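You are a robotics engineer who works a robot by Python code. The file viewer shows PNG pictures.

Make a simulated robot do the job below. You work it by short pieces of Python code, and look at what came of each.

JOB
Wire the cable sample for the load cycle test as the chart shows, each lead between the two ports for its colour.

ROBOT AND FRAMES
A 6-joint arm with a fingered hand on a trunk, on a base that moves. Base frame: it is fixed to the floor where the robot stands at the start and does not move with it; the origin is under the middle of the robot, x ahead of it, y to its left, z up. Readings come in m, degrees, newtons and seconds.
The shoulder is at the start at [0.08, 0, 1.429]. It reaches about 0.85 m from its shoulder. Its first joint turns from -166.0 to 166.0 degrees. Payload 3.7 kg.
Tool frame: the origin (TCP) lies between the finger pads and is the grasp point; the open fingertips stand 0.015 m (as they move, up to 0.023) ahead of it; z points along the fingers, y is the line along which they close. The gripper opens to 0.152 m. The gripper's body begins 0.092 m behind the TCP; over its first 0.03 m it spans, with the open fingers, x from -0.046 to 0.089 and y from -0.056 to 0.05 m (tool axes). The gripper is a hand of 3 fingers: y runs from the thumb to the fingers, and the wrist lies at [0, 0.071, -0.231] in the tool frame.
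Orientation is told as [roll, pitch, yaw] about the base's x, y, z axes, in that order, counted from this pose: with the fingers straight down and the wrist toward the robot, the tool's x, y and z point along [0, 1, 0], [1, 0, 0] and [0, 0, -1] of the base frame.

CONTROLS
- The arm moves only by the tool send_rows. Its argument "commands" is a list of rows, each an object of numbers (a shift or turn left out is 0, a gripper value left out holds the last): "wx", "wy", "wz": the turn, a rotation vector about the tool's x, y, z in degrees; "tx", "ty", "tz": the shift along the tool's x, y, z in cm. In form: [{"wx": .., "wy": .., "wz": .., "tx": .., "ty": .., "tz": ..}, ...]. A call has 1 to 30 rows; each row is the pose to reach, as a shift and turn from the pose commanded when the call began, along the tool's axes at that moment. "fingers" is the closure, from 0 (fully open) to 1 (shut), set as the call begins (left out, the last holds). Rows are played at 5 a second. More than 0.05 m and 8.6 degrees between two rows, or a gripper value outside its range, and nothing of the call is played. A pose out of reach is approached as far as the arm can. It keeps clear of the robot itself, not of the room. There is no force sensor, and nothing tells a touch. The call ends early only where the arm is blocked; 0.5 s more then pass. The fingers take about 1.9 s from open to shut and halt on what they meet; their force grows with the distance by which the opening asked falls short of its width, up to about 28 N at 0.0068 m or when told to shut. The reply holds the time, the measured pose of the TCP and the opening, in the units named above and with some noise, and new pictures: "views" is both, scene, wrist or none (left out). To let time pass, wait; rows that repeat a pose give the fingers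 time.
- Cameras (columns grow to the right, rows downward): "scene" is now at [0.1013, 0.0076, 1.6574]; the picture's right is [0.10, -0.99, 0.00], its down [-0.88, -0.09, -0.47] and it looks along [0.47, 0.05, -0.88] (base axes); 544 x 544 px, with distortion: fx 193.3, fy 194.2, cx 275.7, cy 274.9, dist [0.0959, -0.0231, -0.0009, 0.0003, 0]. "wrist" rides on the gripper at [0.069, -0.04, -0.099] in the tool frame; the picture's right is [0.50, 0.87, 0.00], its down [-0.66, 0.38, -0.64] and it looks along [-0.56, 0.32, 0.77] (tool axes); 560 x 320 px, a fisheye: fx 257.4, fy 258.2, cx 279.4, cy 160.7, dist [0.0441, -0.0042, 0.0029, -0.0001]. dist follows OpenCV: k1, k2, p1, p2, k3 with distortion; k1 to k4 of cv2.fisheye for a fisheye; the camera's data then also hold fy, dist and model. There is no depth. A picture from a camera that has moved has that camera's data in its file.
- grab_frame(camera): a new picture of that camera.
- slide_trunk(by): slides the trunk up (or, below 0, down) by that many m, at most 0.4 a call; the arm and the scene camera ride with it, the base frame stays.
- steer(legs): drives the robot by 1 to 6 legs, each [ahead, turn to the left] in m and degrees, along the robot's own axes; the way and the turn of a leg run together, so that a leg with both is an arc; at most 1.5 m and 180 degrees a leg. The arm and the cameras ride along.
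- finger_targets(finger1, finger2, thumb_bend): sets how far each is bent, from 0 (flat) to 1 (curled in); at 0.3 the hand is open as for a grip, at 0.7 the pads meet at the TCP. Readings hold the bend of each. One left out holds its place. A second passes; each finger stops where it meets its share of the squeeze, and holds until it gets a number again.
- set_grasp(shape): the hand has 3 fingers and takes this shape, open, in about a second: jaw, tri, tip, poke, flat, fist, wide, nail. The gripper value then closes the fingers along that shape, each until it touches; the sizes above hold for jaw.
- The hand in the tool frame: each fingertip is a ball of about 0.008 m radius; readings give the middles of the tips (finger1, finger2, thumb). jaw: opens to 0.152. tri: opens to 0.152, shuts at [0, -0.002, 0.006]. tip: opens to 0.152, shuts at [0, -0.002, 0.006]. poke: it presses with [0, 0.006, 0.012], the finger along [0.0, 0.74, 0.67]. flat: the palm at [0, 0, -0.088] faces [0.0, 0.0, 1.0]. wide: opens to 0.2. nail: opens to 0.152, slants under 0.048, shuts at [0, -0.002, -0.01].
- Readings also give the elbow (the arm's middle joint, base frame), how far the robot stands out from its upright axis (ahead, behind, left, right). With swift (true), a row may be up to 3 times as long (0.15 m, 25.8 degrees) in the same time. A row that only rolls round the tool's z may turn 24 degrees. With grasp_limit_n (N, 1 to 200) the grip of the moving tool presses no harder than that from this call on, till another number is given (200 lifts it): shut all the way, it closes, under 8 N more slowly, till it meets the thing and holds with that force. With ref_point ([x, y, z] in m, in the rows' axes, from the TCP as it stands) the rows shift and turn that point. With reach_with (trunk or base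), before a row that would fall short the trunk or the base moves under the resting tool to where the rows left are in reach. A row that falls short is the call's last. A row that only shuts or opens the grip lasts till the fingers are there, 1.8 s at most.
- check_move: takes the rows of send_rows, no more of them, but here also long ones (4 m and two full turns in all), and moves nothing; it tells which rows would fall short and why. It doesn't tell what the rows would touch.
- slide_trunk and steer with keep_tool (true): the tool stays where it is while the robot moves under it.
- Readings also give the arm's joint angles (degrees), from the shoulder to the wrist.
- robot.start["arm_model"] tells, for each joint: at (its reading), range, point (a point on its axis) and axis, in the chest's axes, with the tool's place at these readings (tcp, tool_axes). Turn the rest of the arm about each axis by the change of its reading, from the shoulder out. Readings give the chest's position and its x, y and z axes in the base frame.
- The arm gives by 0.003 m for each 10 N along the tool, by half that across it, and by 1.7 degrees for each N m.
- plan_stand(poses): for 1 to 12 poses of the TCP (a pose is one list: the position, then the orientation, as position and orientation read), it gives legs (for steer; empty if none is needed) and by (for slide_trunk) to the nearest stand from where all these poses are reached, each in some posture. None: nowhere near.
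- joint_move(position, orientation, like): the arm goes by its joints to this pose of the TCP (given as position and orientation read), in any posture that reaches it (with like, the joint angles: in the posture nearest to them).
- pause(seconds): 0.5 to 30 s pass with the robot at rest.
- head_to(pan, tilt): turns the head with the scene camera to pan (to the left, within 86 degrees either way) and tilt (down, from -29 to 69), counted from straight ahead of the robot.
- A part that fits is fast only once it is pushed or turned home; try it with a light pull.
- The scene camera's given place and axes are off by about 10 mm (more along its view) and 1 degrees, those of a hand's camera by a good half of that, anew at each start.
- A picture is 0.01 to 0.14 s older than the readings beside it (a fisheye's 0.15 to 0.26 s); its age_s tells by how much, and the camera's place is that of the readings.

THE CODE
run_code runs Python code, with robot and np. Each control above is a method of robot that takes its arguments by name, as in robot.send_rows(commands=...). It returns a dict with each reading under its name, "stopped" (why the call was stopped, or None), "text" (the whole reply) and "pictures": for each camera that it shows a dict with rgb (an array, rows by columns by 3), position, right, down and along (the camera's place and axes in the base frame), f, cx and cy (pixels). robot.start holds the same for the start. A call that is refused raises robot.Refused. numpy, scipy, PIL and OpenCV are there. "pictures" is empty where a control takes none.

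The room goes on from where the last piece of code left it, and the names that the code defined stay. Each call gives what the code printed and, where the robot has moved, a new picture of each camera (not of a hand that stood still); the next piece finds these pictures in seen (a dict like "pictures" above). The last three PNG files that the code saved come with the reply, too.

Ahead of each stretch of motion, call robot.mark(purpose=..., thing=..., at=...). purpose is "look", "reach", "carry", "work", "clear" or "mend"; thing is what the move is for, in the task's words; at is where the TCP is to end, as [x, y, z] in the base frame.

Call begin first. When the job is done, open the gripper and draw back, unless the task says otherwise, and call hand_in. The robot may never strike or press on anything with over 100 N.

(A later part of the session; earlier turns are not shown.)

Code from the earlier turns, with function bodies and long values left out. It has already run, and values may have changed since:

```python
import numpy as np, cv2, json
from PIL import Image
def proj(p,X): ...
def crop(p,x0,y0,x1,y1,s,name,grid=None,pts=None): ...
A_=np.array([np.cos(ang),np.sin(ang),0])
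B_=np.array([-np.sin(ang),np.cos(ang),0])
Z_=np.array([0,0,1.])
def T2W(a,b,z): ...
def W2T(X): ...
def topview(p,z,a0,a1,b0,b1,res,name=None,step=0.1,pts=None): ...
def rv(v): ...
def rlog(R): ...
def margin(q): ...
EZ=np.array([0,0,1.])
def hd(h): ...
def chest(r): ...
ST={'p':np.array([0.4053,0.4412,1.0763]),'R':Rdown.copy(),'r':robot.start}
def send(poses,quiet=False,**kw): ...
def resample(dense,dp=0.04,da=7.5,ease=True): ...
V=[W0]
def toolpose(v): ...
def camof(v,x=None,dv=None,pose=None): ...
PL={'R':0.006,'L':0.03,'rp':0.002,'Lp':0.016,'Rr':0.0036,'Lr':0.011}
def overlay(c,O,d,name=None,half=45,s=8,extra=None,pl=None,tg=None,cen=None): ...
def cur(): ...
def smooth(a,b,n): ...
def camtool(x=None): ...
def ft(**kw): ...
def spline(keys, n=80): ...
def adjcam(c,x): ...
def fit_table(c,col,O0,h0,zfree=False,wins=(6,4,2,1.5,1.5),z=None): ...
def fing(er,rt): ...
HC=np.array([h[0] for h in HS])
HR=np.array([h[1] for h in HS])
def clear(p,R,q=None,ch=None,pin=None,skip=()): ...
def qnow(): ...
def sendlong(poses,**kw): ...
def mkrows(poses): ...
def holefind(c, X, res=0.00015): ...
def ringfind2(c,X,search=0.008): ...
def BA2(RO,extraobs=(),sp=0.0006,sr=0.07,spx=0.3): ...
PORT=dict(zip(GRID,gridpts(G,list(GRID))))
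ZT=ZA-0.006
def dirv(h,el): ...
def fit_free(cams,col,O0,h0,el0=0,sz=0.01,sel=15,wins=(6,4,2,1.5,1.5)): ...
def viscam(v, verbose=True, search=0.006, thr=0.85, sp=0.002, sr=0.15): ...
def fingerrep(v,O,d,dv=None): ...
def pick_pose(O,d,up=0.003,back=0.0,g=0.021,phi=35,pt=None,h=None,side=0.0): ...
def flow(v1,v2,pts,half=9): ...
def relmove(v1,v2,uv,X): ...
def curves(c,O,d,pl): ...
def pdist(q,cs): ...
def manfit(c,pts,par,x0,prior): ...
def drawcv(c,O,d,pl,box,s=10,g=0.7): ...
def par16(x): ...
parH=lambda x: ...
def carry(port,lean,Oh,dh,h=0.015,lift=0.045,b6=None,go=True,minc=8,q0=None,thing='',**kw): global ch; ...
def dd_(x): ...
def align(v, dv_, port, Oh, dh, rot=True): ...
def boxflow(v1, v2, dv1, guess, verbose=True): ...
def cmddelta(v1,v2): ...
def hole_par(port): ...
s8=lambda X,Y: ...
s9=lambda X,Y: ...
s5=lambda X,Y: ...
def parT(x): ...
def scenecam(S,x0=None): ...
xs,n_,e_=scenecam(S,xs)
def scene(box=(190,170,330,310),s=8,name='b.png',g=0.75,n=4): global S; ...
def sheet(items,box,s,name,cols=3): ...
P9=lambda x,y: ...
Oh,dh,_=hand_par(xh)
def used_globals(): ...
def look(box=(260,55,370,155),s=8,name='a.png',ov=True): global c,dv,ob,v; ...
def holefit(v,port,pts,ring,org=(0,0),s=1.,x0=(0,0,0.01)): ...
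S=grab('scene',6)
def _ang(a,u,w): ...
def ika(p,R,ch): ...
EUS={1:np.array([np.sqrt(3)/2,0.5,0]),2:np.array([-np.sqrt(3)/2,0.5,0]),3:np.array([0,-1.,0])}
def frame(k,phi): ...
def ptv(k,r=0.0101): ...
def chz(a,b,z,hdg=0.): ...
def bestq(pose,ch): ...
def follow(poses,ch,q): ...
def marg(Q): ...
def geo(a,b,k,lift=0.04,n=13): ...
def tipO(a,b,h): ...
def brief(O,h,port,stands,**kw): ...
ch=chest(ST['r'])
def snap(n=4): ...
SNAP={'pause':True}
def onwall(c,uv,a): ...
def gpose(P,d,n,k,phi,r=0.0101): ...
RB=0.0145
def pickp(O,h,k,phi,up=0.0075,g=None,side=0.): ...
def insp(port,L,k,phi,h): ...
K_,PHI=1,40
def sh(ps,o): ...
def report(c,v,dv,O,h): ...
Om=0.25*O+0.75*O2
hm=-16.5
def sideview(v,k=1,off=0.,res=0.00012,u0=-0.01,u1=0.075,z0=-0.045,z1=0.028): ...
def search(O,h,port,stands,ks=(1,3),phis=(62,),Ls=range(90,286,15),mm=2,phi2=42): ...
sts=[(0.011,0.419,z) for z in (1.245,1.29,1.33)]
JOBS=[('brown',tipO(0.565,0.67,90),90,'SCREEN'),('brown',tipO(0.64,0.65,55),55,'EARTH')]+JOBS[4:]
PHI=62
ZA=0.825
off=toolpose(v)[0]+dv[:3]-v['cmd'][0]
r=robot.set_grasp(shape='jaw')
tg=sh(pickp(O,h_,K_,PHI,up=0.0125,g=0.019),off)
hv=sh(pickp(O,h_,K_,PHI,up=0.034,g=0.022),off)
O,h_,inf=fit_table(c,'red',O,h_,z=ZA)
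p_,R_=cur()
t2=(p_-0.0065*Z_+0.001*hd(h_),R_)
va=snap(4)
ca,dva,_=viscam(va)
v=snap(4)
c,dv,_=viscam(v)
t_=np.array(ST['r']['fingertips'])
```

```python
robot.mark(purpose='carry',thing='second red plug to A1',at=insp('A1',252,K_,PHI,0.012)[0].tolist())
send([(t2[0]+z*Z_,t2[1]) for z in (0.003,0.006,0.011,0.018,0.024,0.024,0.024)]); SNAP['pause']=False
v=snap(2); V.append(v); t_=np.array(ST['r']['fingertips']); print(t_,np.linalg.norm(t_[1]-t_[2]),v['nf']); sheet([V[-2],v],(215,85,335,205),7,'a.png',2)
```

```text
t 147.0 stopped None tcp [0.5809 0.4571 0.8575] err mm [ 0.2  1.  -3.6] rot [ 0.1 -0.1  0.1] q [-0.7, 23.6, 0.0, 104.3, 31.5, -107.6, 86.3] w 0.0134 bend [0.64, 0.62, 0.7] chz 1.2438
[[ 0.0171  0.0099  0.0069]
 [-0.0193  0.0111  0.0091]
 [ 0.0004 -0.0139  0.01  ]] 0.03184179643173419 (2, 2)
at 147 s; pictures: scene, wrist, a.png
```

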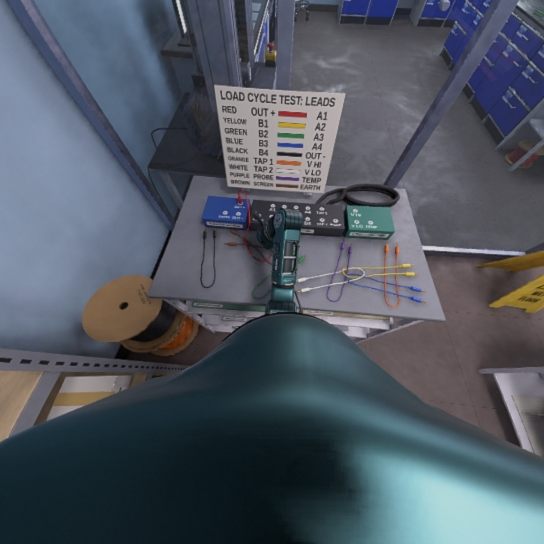

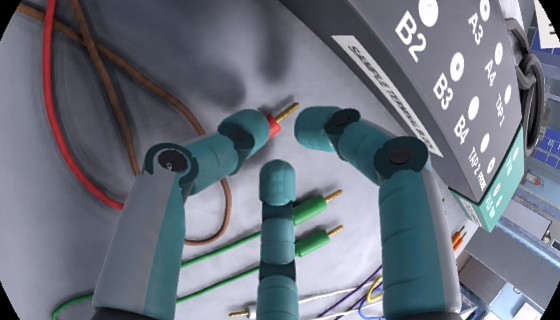

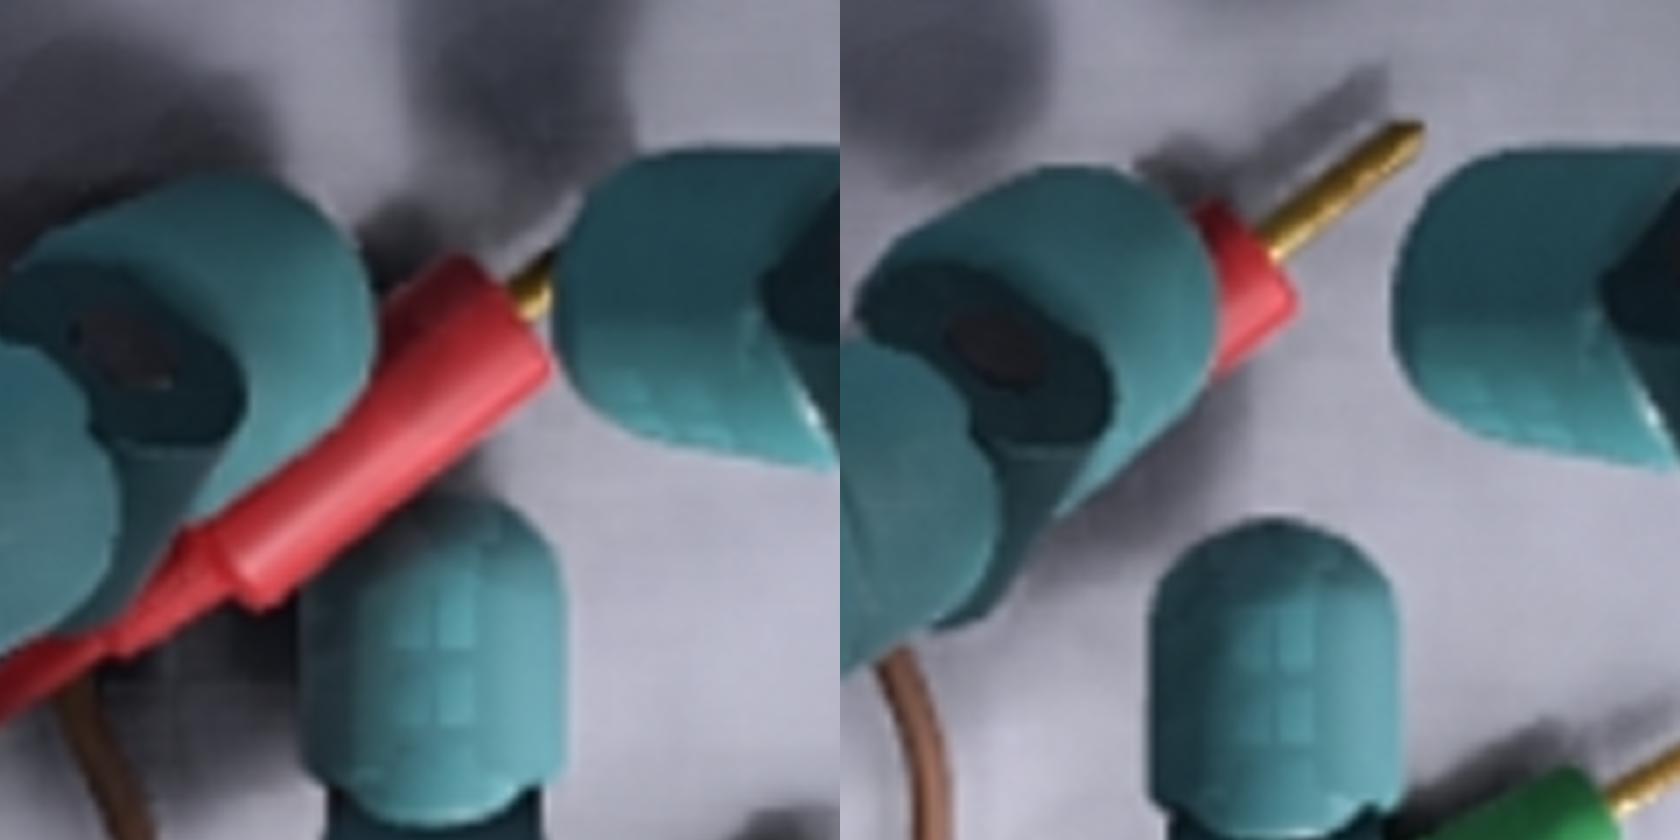

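```python
SNAP['pause']=True; PHI=45; ZA=0.826
c,dv,_=viscam(v); off=np.array([0,0,0.0008])
O,h_,inf=fit_table(camof(va,dv=dva),'red',O,-19,z=0.8265); print(W2T(O),h_,inf['n'],inf['rms']); h_=-19
tg=sh(pickp(O,h_,K_,PHI,up=0.0125,g=0.017),off); hv=sh(pickp(O,h_,K_,PHI,up=0.026,g=0.019),off)
robot.mark(purpose='mend',thing='second red plug',at=tg[0].tolist())
send(smooth(cur(),hv,4)+smooth(hv,tg,3)+[tg,tg],fingers=0.85,grasp_limit_n=200); v=snap(6); V.append(v); c,dv,_=viscam(v); print(ST['r']['fingertips'],v['nf'])
O,h_,inf=fit_table(c,'red',O,h_,z=ZA); print(W2T(O),h_,inf['n'],inf['rms']); O2,d2,inf2=fit_free([c],'red',O,h_,sz=0.003); report(c,v,dv,O,h_)
overlay(c,O,hd(h_),'a.png',half=60,s=7,tg=inf['tg'][0]);
```

```text
ports ['B3', 'B4', 'TAP2', 'PROBE', 'VLO', 'A4', 'TAP1', 'VHI'] dv [1.2 0.3 0.1] [ 0.04 -0.    0.03] res 0.126 actual-cmd [ 1.7 -0.7 -0.4]
[0.5962 0.4521 0.8265] -16.278557657411945 23 0.2763999981555621
t 148.9 stopped None tcp [0.5789 0.4588 0.8429] err mm [-0.   0.7 -1.8] rot [-0.2 -0.1 -0.2] q [-4.6, 11.1, 0.0, 112.3, 22.4, -89.7, 76.5] w 0.0205 bend [0.64, 0.64, 0.65] chz 1.2438
ports ['B3', 'B4', 'TAP2', 'A4', 'TAP1'] dv [-0.4 -0.3  1.5] [ 0.   -0.02 -0.03] res 0.066 actual-cmd [-0.7  0.1  0. ]
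[[0.0171, 0.0099, 0.0069], [-0.0163, 0.0098, 0.0057], [0.0002, -0.0193, 0.0066]] (6, 6)
[0.5958 0.4506 0.826 ] -19.251306846401892 42 0.5155959253135028
fit [0.5959 0.4503 0.8255] h,el [-19.5  -0.8] sd [0.3 0.6 0.8 0.7 1.1] 43 0.5
tip centres (g,side,height): [(np.float64(-4.3), np.float64(1.4), np.float64(32.7)), (np.float64(19.4), np.float64(-17.3), np.float64(10.6)), (np.float64(19.0), np.float64(20.2), np.float64(9.7))]
at 149 s; pictures: scene, wrist, a.png
```

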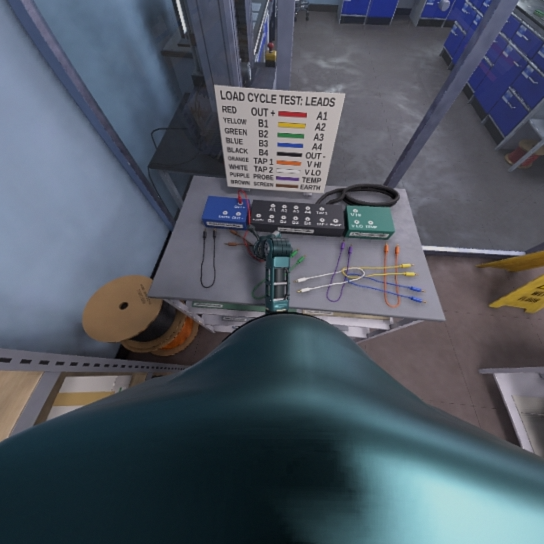

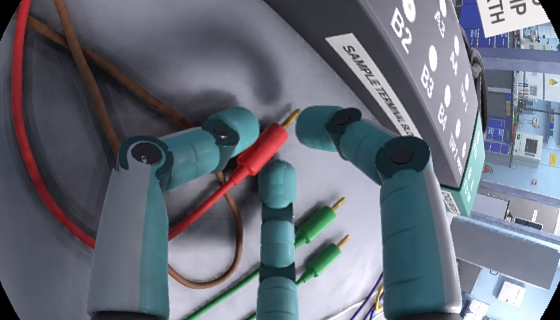

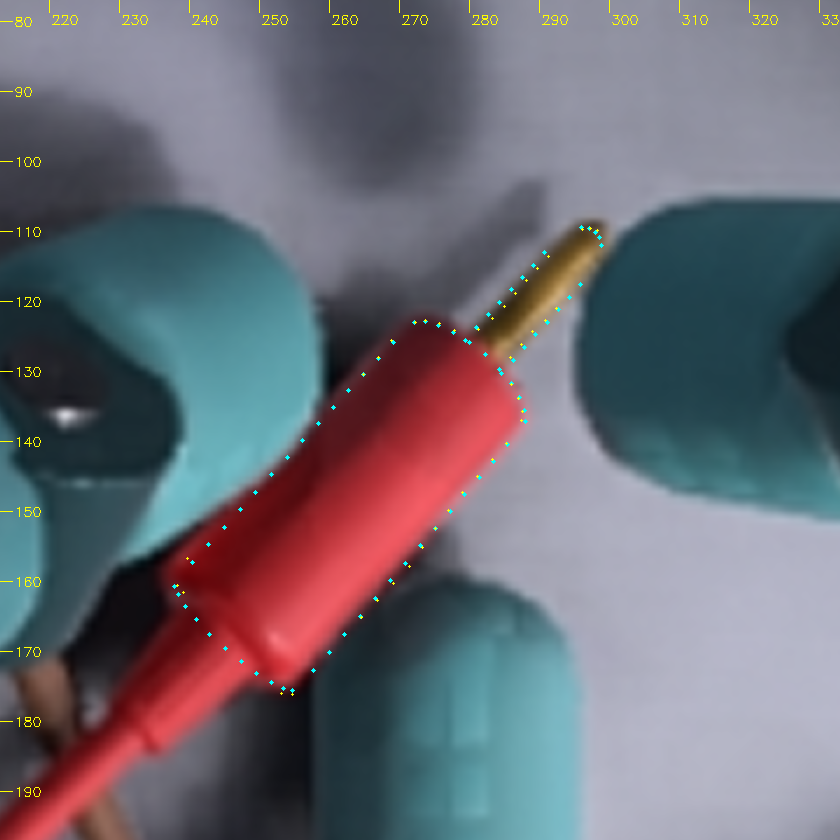

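```python
p_,R_=cur(); sd=np.cross(Z_,hd(h_)); t2=(p_-0.005*Z_-0.001*sd+0.0005*hd(h_),R_)
robot.mark(purpose='reach',thing='second red plug',at=t2[0].tolist())
send([(p_-0.004*Z_-0.001*sd+0.0005*hd(h_),R_),t2,t2,t2],fingers=0.925,grasp_limit_n=14)
v=snap(4); V.append(v); c,dv,_=viscam(v); t_=np.array(ST['r']['fingertips']); print(t_,np.linalg.norm(t_[1]-t_[2]),v['nf']); report(c,v,dv,O,h_)
sheet([V[-2],v],(215,85,335,205),7,'a.png',2)
```

```text
t 150.7 stopped None tcp [0.5784 0.4576 0.8385] err mm [-0.7  0.6 -1.2] rot [-0.1 -0.1 -0.3] q [-4.4, 10.7, 0.0, 111.7, 22.6, -88.9, 76.0] w 0.0124 bend [0.73, 0.68, 0.67] chz 1.2438
ports ['B3', 'B4', 'TAP2', 'PROBE', 'A4', 'TAP1'] dv [0.2 0.8 0.9] [ 0.01 -0.04  0.01] res 0.20400000000000001 actual-cmd [-0.7  0.1  1.2]
[[ 0.0047  0.0028  0.0019]
 [-0.0118  0.006   0.0052]
 [-0.0002 -0.013   0.0059]] 0.022272179956169535 (6, 4)
tip centres (g,side,height): [(np.float64(8.8), np.float64(0.2), np.float64(22.2)), (np.float64(17.9), np.float64(-12.7), np.float64(8.4)), (np.float64(17.0), np.float64(13.5), np.float64(8.3))]
at 151 s; pictures: scene, wrist, a.png
```

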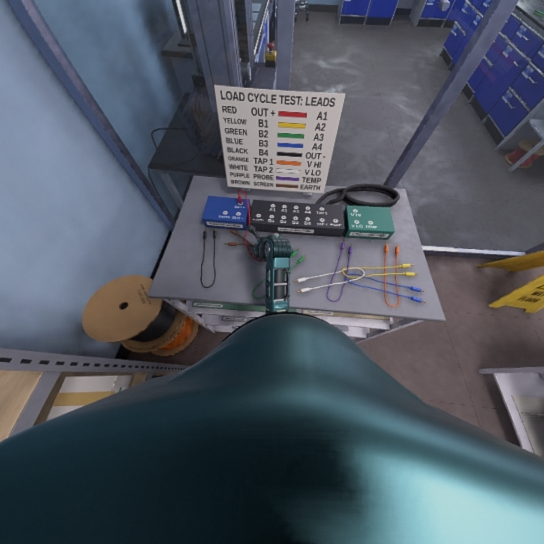

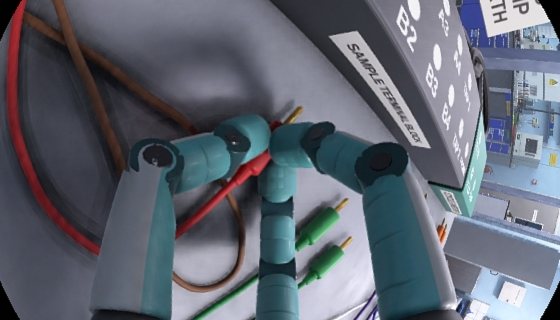

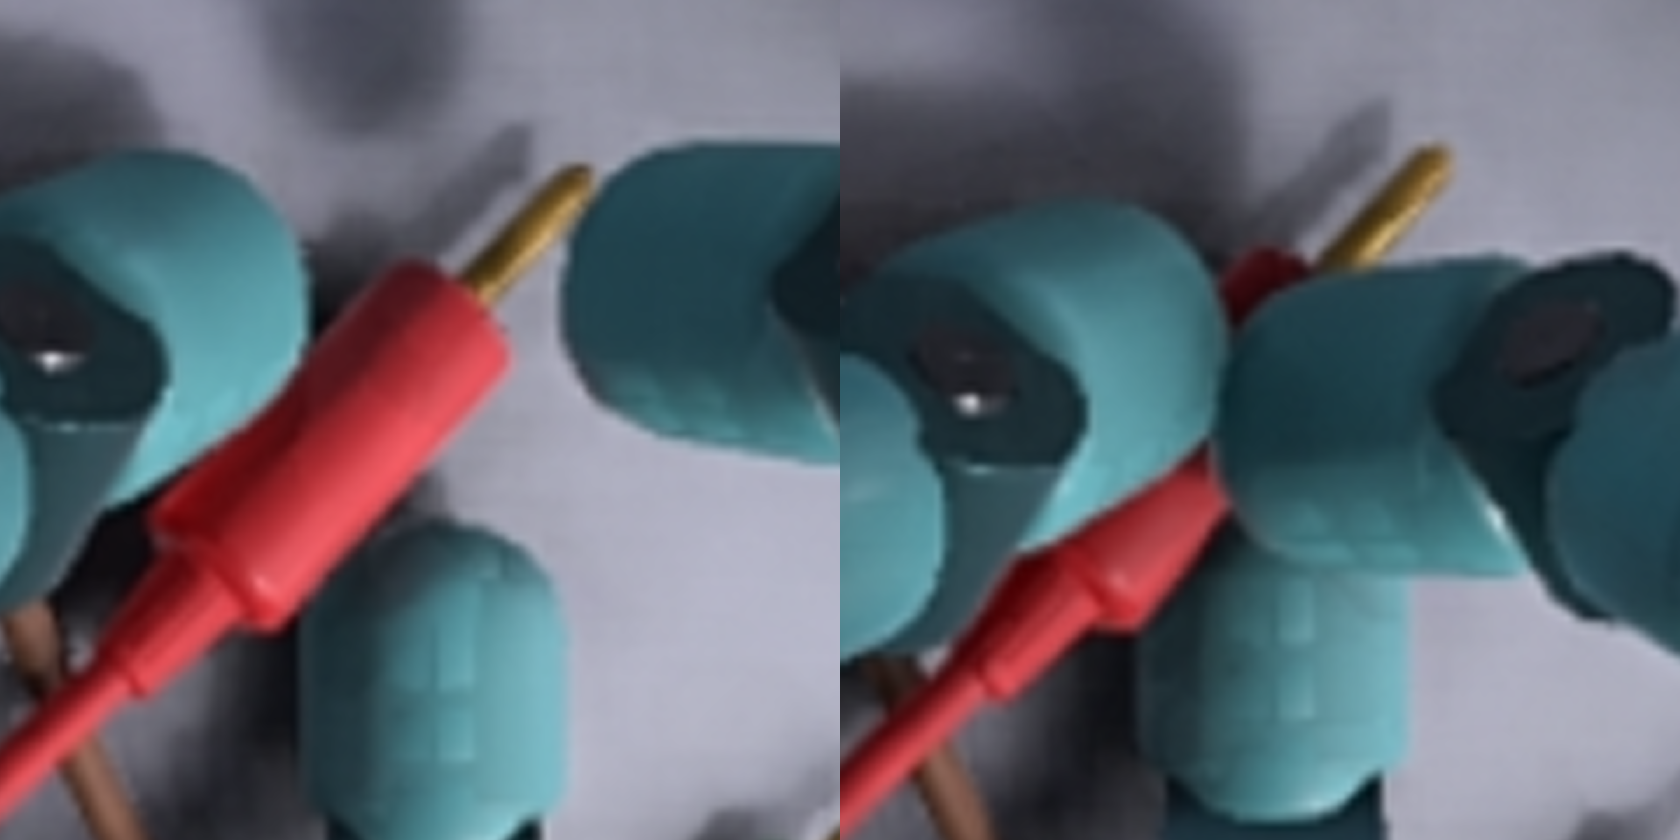

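```python
robot.mark(purpose='carry',thing='second red plug to A1',at=insp('A1',252,K_,PHI,0.012)[0].tolist())
send([(t2[0]+z*Z_,t2[1]) for z in (0.004,0.010,0.017,0.022,0.022,0.022)]); SNAP['pause']=False
v=snap(2); V.append(v); t_=np.array(ST['r']['fingertips']); print(t_,np.linalg.norm(t_[1]-t_[2]),v['nf']); sheet([V[-2],v],(215,85,335,205),7,'a.png',2)
```

```text
t 152.9 stopped None tcp [0.5792 0.4564 0.8602] err mm [ 0.2 -0.5 -1.5] rot [-0.2 -0.1 -0.2] q [-4.4, 12.5, 0.0, 114.5, 22.5, -93.1, 77.8] w 0.0119 bend [0.7, 0.67, 0.67] chz 1.2438
[[ 0.008   0.0046  0.0046]
 [-0.0124  0.0068  0.0055]
 [-0.0002 -0.013   0.0059]] 0.02326026655049335 (2, 2)
at 153 s; pictures: scene, wrist, a.png
```

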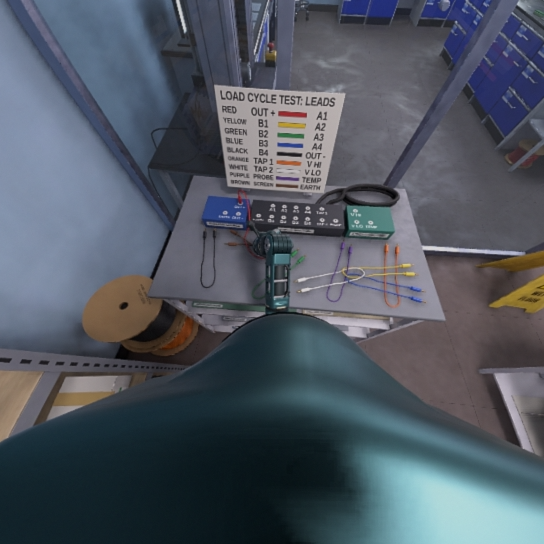

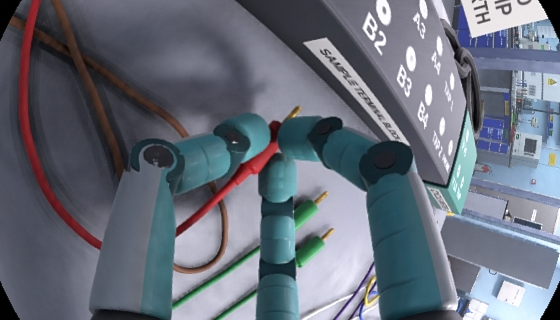

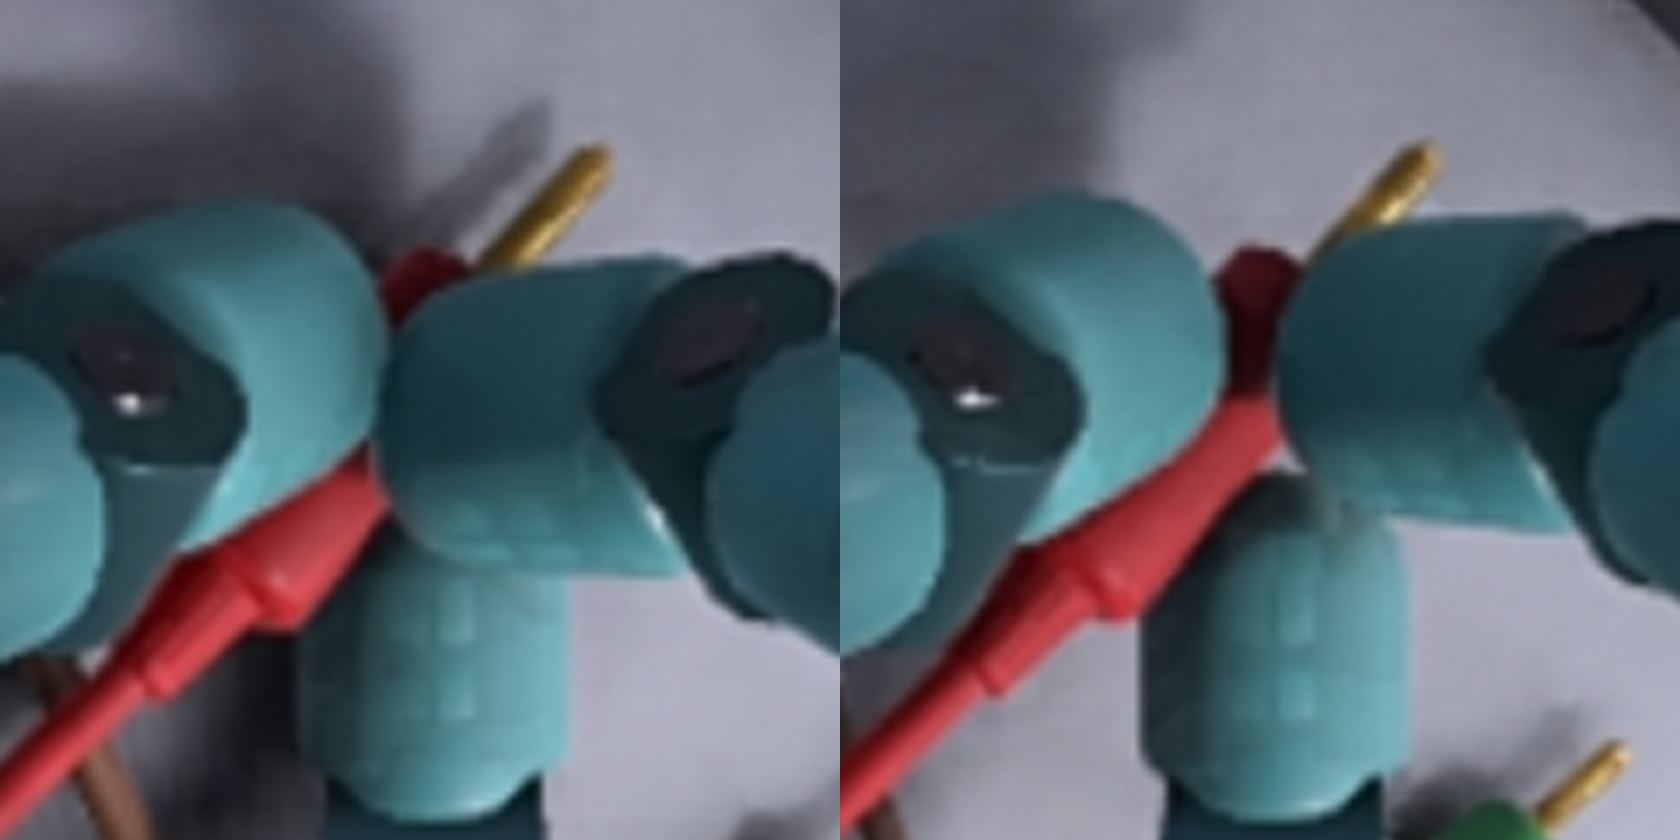

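```python
HOLD={}
def hpar(x):
    Fr=frame(HOLD['k'],HOLD['phi']); dd=Fr@np.array([np.tan(np.radians(x[4]*1000)),np.tan(np.radians(x[3]*1000)),1.]); dd/=np.linalg.norm(dd)
    return ptv(HOLD['k'],RB)+Fr[:,0]*x[0]+Fr[:,1]*x[1]+x[2]*dd,dd,PL
def hprior(x0,sg=(0.0007,0.002,0.003,0.004,0.004)): return lambda x:(x-x0)/np.array(sg)
def manhand(v,pts,org,s,x0,sg=(0.0007,0.002,0.003,0.004,0.004),name='a.png'):
    global Oh,dh,XH
    ct=camtool(); ct['rgb']=v['rgb']; XH=manfit(ct,{k:[(org[0]+q[0]/s,org[1]+q[1]/s) for q in pts[k]] for k in pts},hpar,np.array(x0,float),hprior(np.array(x0,float),sg)); Oh,dh,_=hpar(XH)
    if name: Image.fromarray(drawcv(ct,Oh,dh,PL,np.array([220,90,320,190]),9)).save(name)
HOLD.update(k=1,phi=45)
manhand(v,{'apex':[(588,143),(600,152)],'pin':[(478,250),(540,180),(590,195),(570,215)],'front':[(378,280),(405,250),(435,250),(460,275)],'side':[(400,480),(310,600)],'back':[(285,620),(185,560)],'rel':[(135,668),(160,698)]},(215,85),7,(0,-0.002,0.0175,0,0))
def ipose(port,L,h,phi=None):
    Fr=frame(HOLD['k'],HOLD['phi']); n_t=Fr[:,1]-dh*(Fr[:,1]@dh); n_t/=np.linalg.norm(n_t); Ft=np.array([np.cross(n_t,dh),n_t,dh]).T
    n=hd(L); R=np.array([np.cross(n,-Z_),n,-Z_]).T@Ft.T; return PORT[port]+h*Z_-R@(Oh+PL['Lp']*dh),R
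def arcp(a,b,pt,lift=0.03,n=41,u0=0.08,u1=0.92,via=(0,0)):
    Pa=a[0]+a[1]@pt; Pb=b[0]+b[1]@pt; top=max(Pa[2],Pb[2])+lift; w=rlog(b[1]@a[1].T); out=[]
    C1=np.r_[Pa[:2]+0.1*(Pb[:2]-Pa[:2]),top]+via[0]; C2=np.r_[Pb[:2]+0.1*(Pa[:2]-Pb[:2]),top]+via[1]
    for s in np.linspace(0,1,n):
        u=np.clip((s-u0)/(u1-u0),0,1); R=rv(u*w)@a[1]; P=(1-s)**3*Pa+3*s*(1-s)**2*C1+3*s*s*(1-s)*C2+s**3*Pb; out.append((P-R@pt,R))
    return out
def vet(D,pin=None,skip=(),i0=2):
    global ch
    ch=chest(ST['r']); Q=follow(D,ch,qnow())
    if Q is None: print('out of reach'); return -99,-99
    cl=[clear(p,R,q,ch,pin,skip) for (p,R),q in zip(D,Q)]; mc={k:min(c_[k]+(i,) for i,c_ in enumerate(cl) if i>=i0) for k in cl[0]}
    print('q end',Q[-1].round(),'margin',round(marg(Q),1),'min|q6|',np.abs(Q[:,5]).min().round(),mc); return marg(Q),min(x[0] for x in mc.values())
def go(D,thing,purpose,dp=0.04,da=8.0,rep=2,**kw):
    rs=resample(D,dp=dp,da=da); ck=robot.check_move(commands=mkrows(rs[:30]))['text'].split('\n')[0]
    if 'every row' not in ck: print(ck); return False
    robot.mark(purpose=purpose,thing=thing,at=D[-1][0].tolist()); sendlong(rs+[D[-1]]*rep,**kw); return True
tipT=Oh+PL['Lp']*dh
for L in (250,255): D=arcp(cur(),ipose('A1',L,0.010),tipT,0.04); vet(D+[ipose('A1',L,-0.012)],tipT)
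```

```text
manfit [ 0.9 -2.8 17.4  1.7  1.3] sd [0.4 0.6 0.2 0.7 0.5] rms 0.88
q end [ 11.  51.   0.  41.  64. -49. 151.] margin 11.6 min|q6| 49.0 {'table': (35, 6, 2), 'box': (-2, 24, 41), 'chart': (21, 19, 40), 'plugs': (128, 6, 41)}
q end [ 12.  61.   0.  19.  75. -51. 134.] margin 15.6 min|q6| 51.0 {'table': (35, 6, 2), 'box': (-2, 24, 41), 'chart': (9, 19, 40), 'plugs': (129, 6, 41)}
at 153 s; pictures: a.png
```

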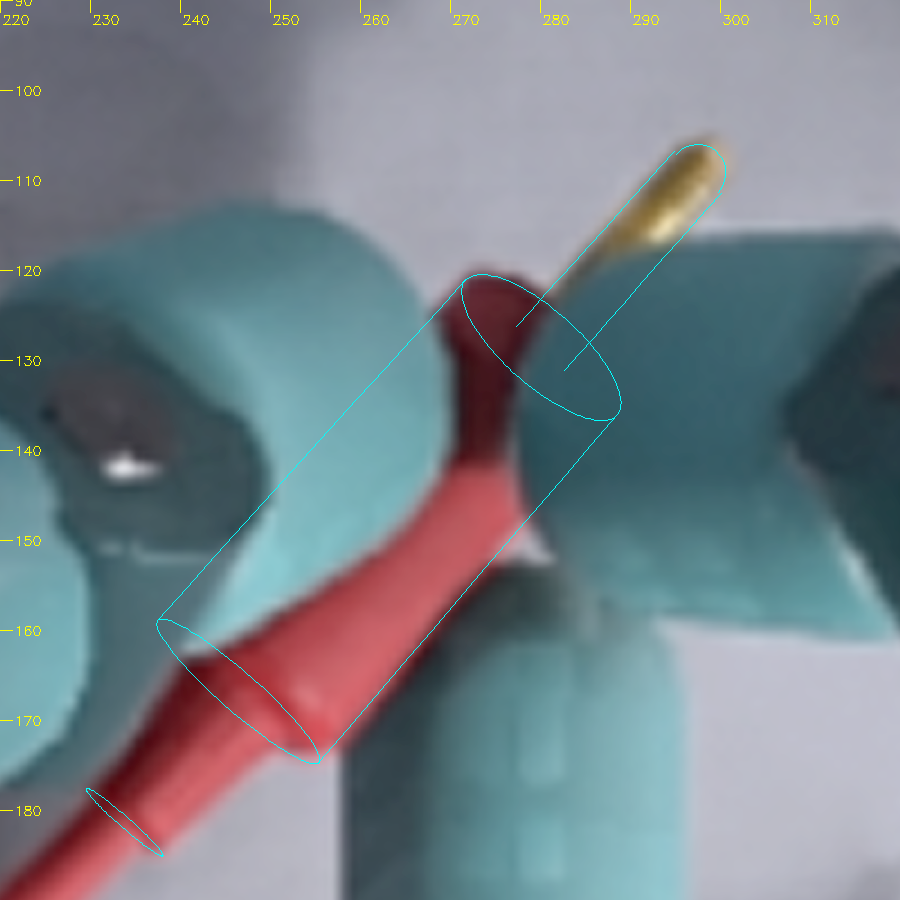

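```python
def setHC(rs=(0.010,0.014,0.014)):
    global HC,HR
    C=[];Rr=[]
    for k in (1,2,3):
        r=rs[k-1]; e=EUS[k]
        for u,z,rad in ((r+0.0023,0.0095,0.009),(r+0.010,0.001,0.010),(r+0.0188,-0.006,0.0105),(r+0.026,-0.022,0.0105),(0.6*r+0.040,-0.037,0.012),(0.3*r+0.040,-0.068,0.012)):
            C.append(u*e+z*EZ); Rr.append(rad)
    HC=np.vstack([C,HC[18:]]); HR=np.r_[Rr,HR[18:]]
setHC()
LEAN=249; D=arcp(cur(),ipose('A1',LEAN,0.010),tipT,0.04); m_,c_=vet(D,tipT)
if m_>2 and c_>5 and go(D,'second red plug to A1','carry'):
    v=snap(3); V.append(v); c,dv,ob=viscam(v); t_=np.array(ST['r']['fingertips']); print(t_,np.linalg.norm(t_[1]-t_[2]),v['nf'])
    ct=camtool(); ct['rgb']=v['rgb']; o=drawcv(ct,Oh,dh,PL,np.array([220,70,340,190]),8); u_=proj(c,PORT['A1'])[0]; cv2.drawMarker(o,tuple(int(z) for z in (u_-[220,70])*8),(255,0,255),cv2.MARKER_CROSS,10,1); Image.fromarray(o).save('a.png')
```

```text
q end [ 11.  50.   0.  49.  59. -51. 159.] margin 9.8 min|q6| 51.0 {'table': (31, 6, 2), 'box': (8, 24, 40), 'chart': (23, 19, 40), 'plugs': (124, 6, 40)}
t 157.1 stopped None tcp [0.7488 0.4728 0.9177] err mm [-1.  -1.1 -1.5] rot [-0.1 -0.   0. ] q [11.0, 49.4, 0.0, 48.9, 59.4, -51.3, 158.9] w 0.0122 bend [0.67, 0.67, 0.67] chz 1.2438
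ports ['SCREEN', 'B3', 'A1', 'A2', 'A3'] dv [ 2.  -4.3 -0.2] [0.14 0.12 0.3 ] res 0.393 actual-cmd [ 2.1 -4.2 -0.7]
[[ 0.0111  0.0073  0.0058]
 [-0.0124  0.0068  0.0055]
 [ 0.0003 -0.0139  0.0062]] 0.024295472829315344 (4, 3)
at 157 s; pictures: scene, wrist, a.png
```

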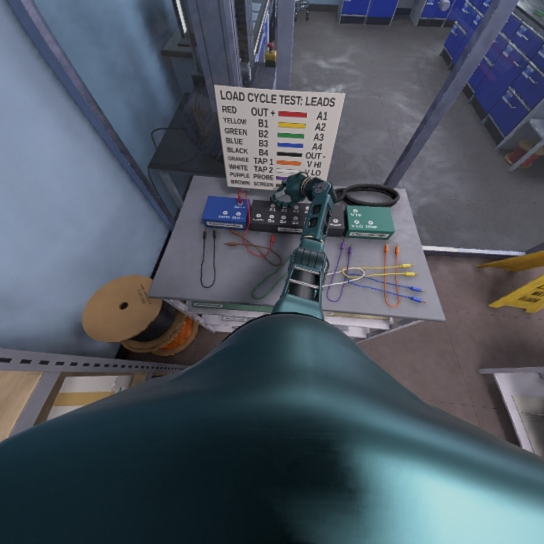

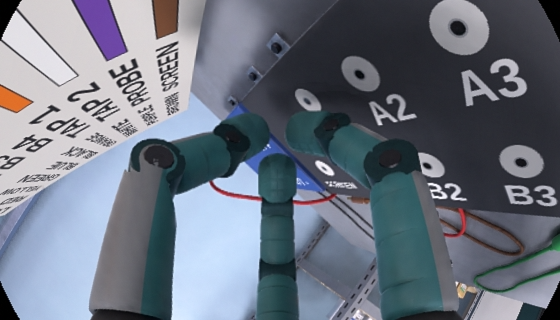

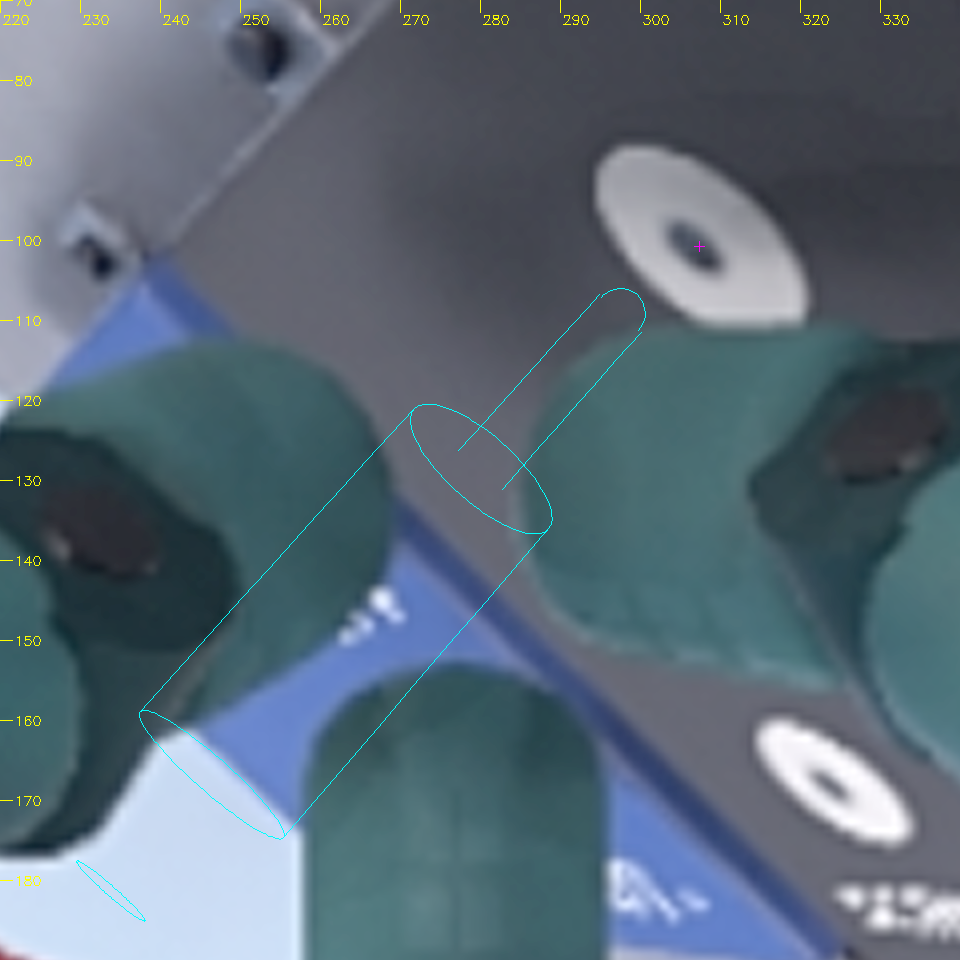

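```python
SNAP['pause']=True; scene((200,180,320,300),8,'b.png'); Sc=adjcam(S,xs); topview(Sc,ZA,0.40,0.85,0.25,0.85,0.0006,'a.png',0.05); crop(v,330,150,560,320,5,'c.png',20);
```

```text
at 157 s; pictures: b.png, a.png, c.png
```

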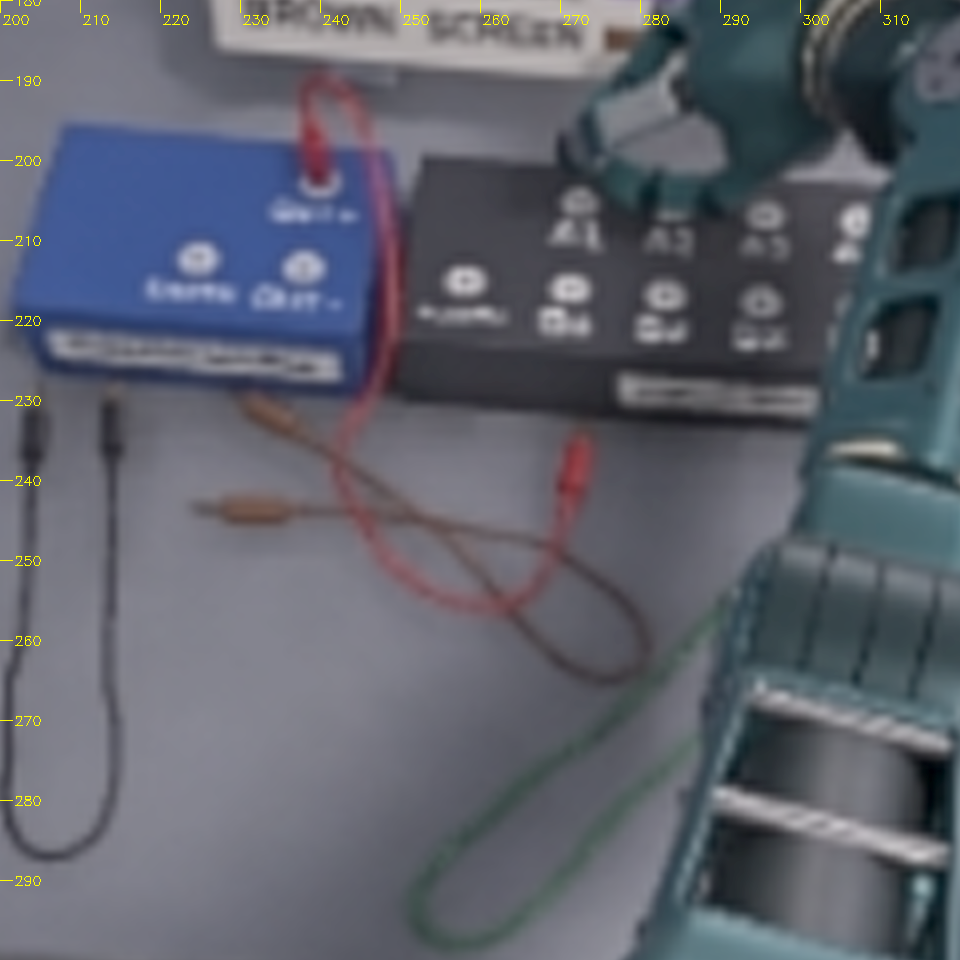

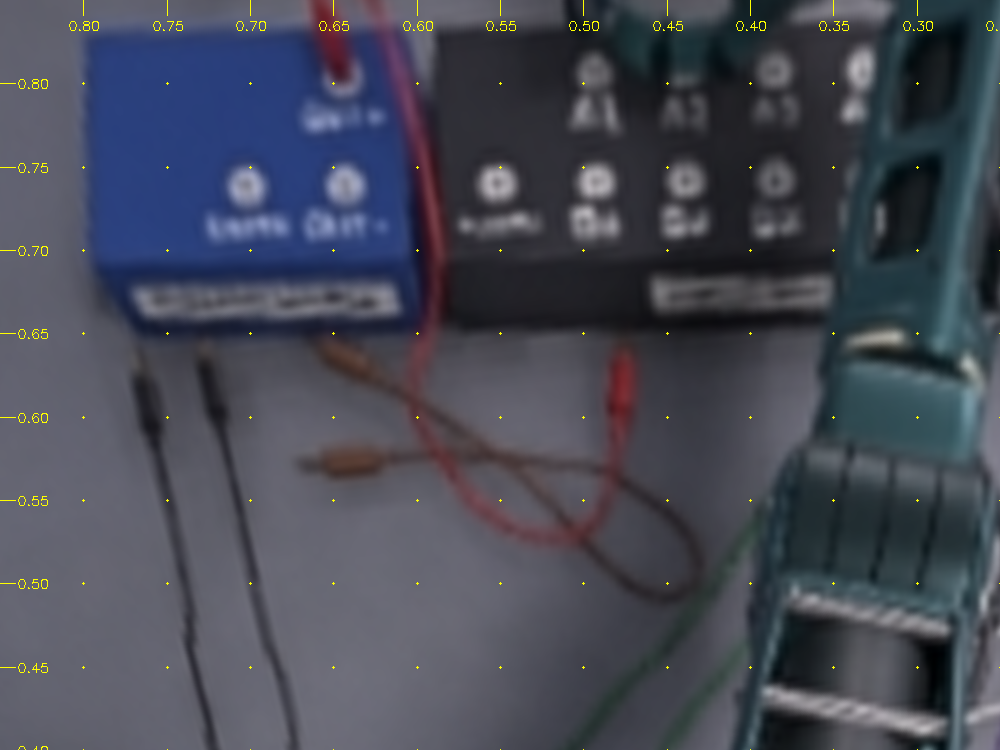

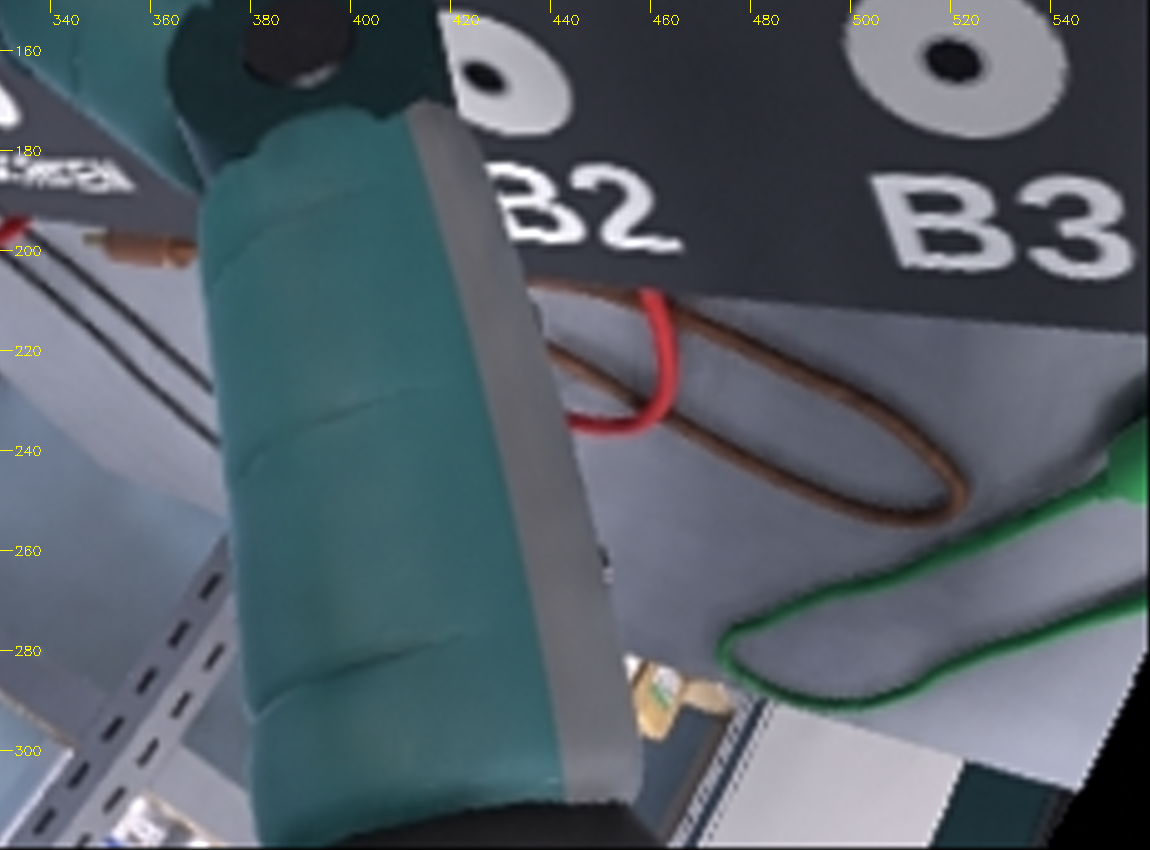

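```python
PHI=40; K_=1; O=T2W(0.636,0.476,ZA); h_=-5
hv=pickp(O,h_,K_,PHI,up=0.040,g=0.034); D=arcp(cur(),hv,ptv(1),0.025,u0=0.05,u1=0.85,via=(0,-0.02*A_)); m_,c_=vet(D)
if m_>2 and c_>5 and go(D,'second red plug','mend',fingers=0.85,grasp_limit_n=200):
    v=snap(6); V.append(v); c,dv,ob=viscam(v); crop(v,0,0,560,320,2.6,'c.png'); topview(c,ZA,0.53,0.67,0.40,0.56,0.0002,'b.png',0.02);
```

```text
q end [ -2.  15.   0. 112.  30. -94.  63.] margin 11.2 min|q6| 51.0 {'table': (32, 6, 40), 'box': (22, 2, 2), 'chart': (23, 19, 4), 'plugs': (125, 6, 2)}
t 161.4 stopped None tcp [0.5995 0.4787 0.8704] err mm [-0.3 -0.5 -2.4] rot [-0.3 -0.2  0.2] q [-2.0, 14.0, 0.0, 111.8, 30.4, -94.1, 62.1] w 0.0231 bend [0.64, 0.64, 0.64] chz 1.2438
picture still moving (11, 4)
ports ['B1', 'B2', 'A2', 'A3', 'A4'] dv [-0.2  0.6 -1. ] [ 0.   -0.02  0.01] res 0.087 actual-cmd [-0.8 -1.4  0.2]
at 162 s; pictures: scene, wrist, c.png, b.png
```

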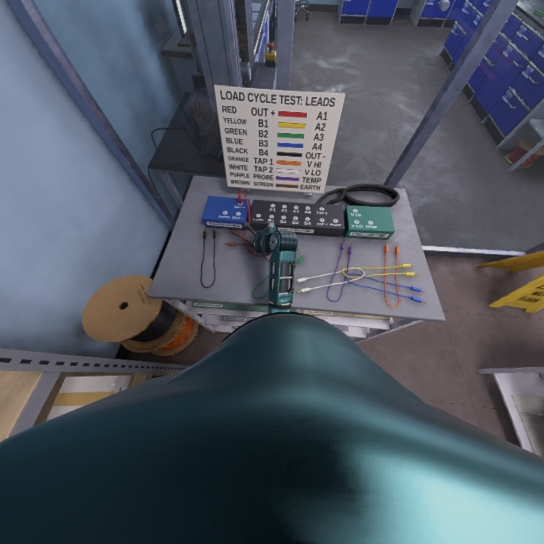

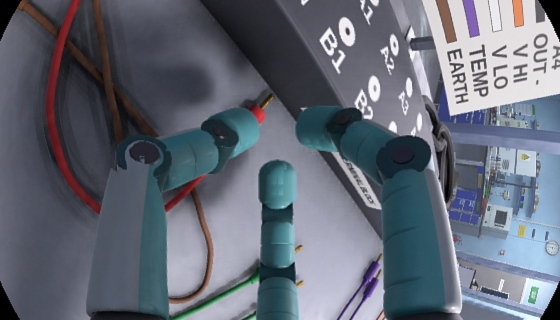

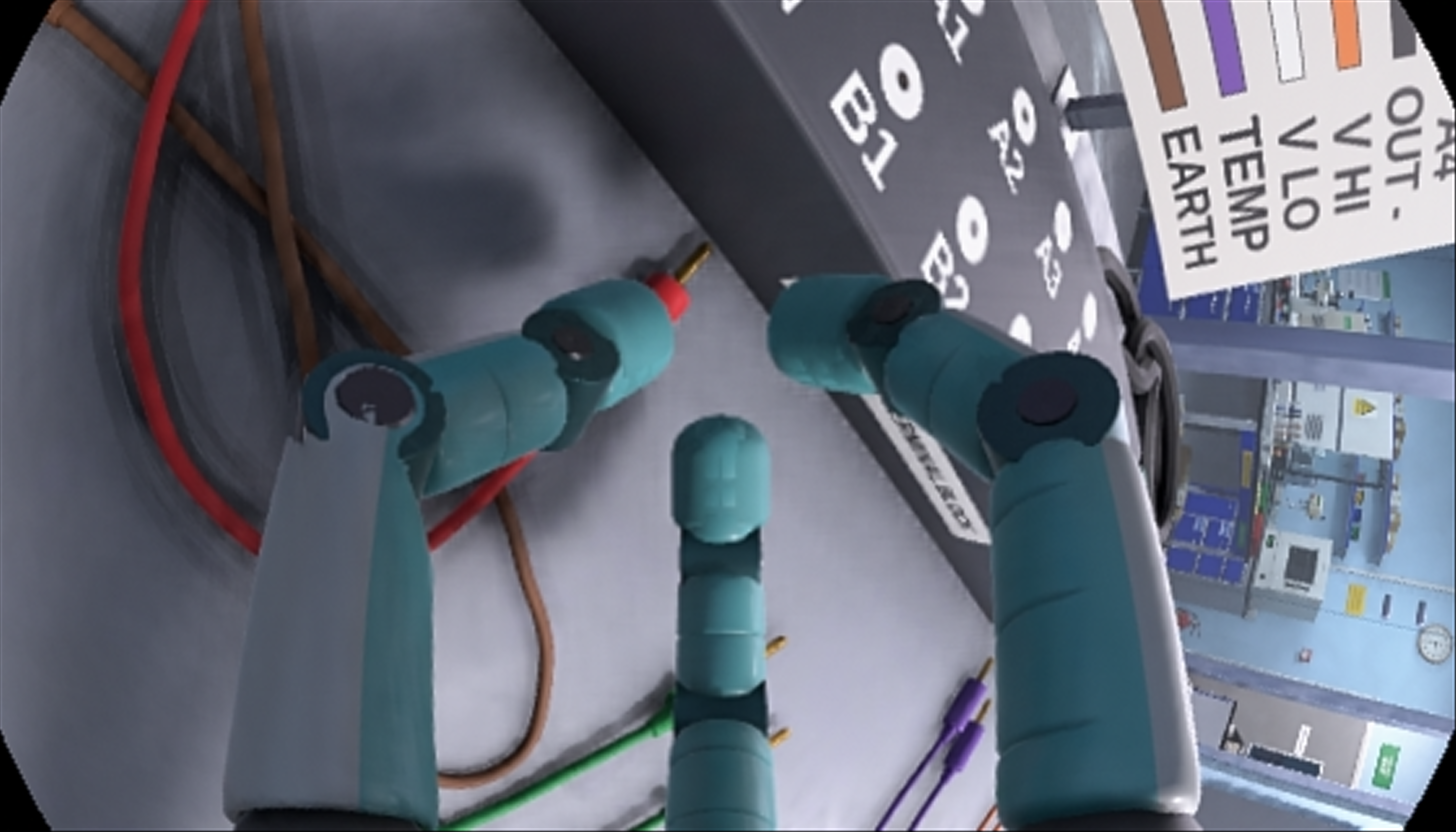

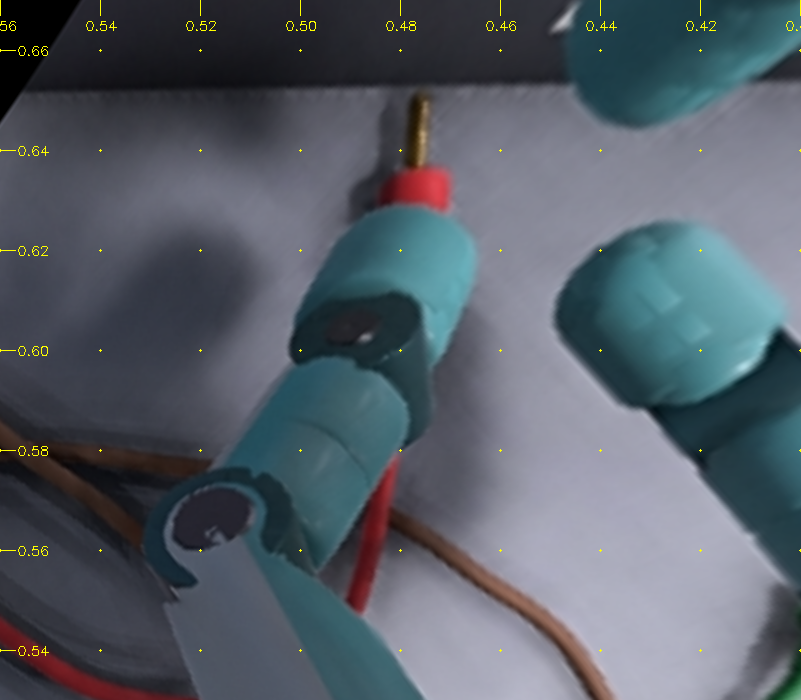

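```python
def straddle(O,h,col,thing,g=0.020,up=0.0125,purpose='reach',fingers=0.85,name='a.png'):
    global v,c,dv
    off=toolpose(v)[0]+dv[:3]-v['cmd'][0]; off[2]=0.0005
    tg=sh(pickp(O,h,K_,PHI,up=up,g=g),off); mid=sh(pickp(O,h,K_,PHI,up=up+0.012,g=g+0.003),off); D=spline([cur(),mid,tg]); m_,c_=vet(D)
    robot.mark(purpose=purpose,thing=thing,at=tg[0].tolist())
    send(resample(D,dp=0.014,da=6)+[tg,tg],fingers=fingers,grasp_limit_n=200); v=snap(6); V.append(v); c,dv,_=viscam(v)
    O,h,inf=fit_table(c,col,O,h,z=ZA); print('plug',W2T(O),round(h,1),inf['n'],round(inf['rms'],2)); report(c,v,dv,O,h); overlay(c,O,hd(h),name,half=60,s=7,tg=inf['tg'][0]); return O,h
def report(c,v,dv,O,h):
    p,R=toolpose(v); p=p+dv[:3]; R=rv(dv[3:])@R; t_=np.array(v['r']['fingertips']); rr=np.maximum(np.sum(t_*np.array([EUS[1],EUS[2],EUS[3]]),1),1e-4)
    vis=t_+0.0023*np.array([EUS[1],EUS[2],EUS[3]])+0.0042*EZ; X=p+vis@R.T-O; d=hd(h); s=np.cross(Z_,d)
    print('tip centres (g,side,height):',(np.c_[-X@d,X@s,X[:,2]+O[2]-ZT]*1000).round(1).tolist(),'r',(rr*1000).round(1))
O,h_=straddle(T2W(0.633,0.4773,ZA),-4.5,'red','second red plug',purpose='mend')
```

```text
q end [ -2.  14.   0. 105.  31. -89.  59.] margin 20.7 min|q6| 89.0 {'table': (4, 6, 77), 'box': (14, 2, 73), 'chart': (189, 2, 73), 'plugs': (177, 19, 77)}
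t 163.2 stopped None tcp [0.6116 0.4796 0.8422] err mm [ 0.2 -0.9 -2.6] rot [-0.2 -0.2 -0.3] q [-2.2, 13.9, 0.0, 105.2, 30.3, -88.3, 58.9] w 0.0231 bend [0.64, 0.64, 0.64] chz 1.2438
picture still moving (11, 5)
ports ['B1', 'B2', 'A2', 'A3', 'A4', 'TAP1'] dv [ 0.7  0.2 -0. ] [ 0.03 -0.04  0.01] res 0.186 actual-cmd [ 0.1 -1.3 -0.3]
plug [0.6325 0.4773 0.826 ] -2.6 42 0.51
tip centres (g,side,height): [[-0.6, 0.2, 35.1], [20.4, -18.7, 9.9], [19.1, 19.2, 10.4]] r [19.5 19.8 18.8]
at 164 s; pictures: scene, wrist, a.png
```

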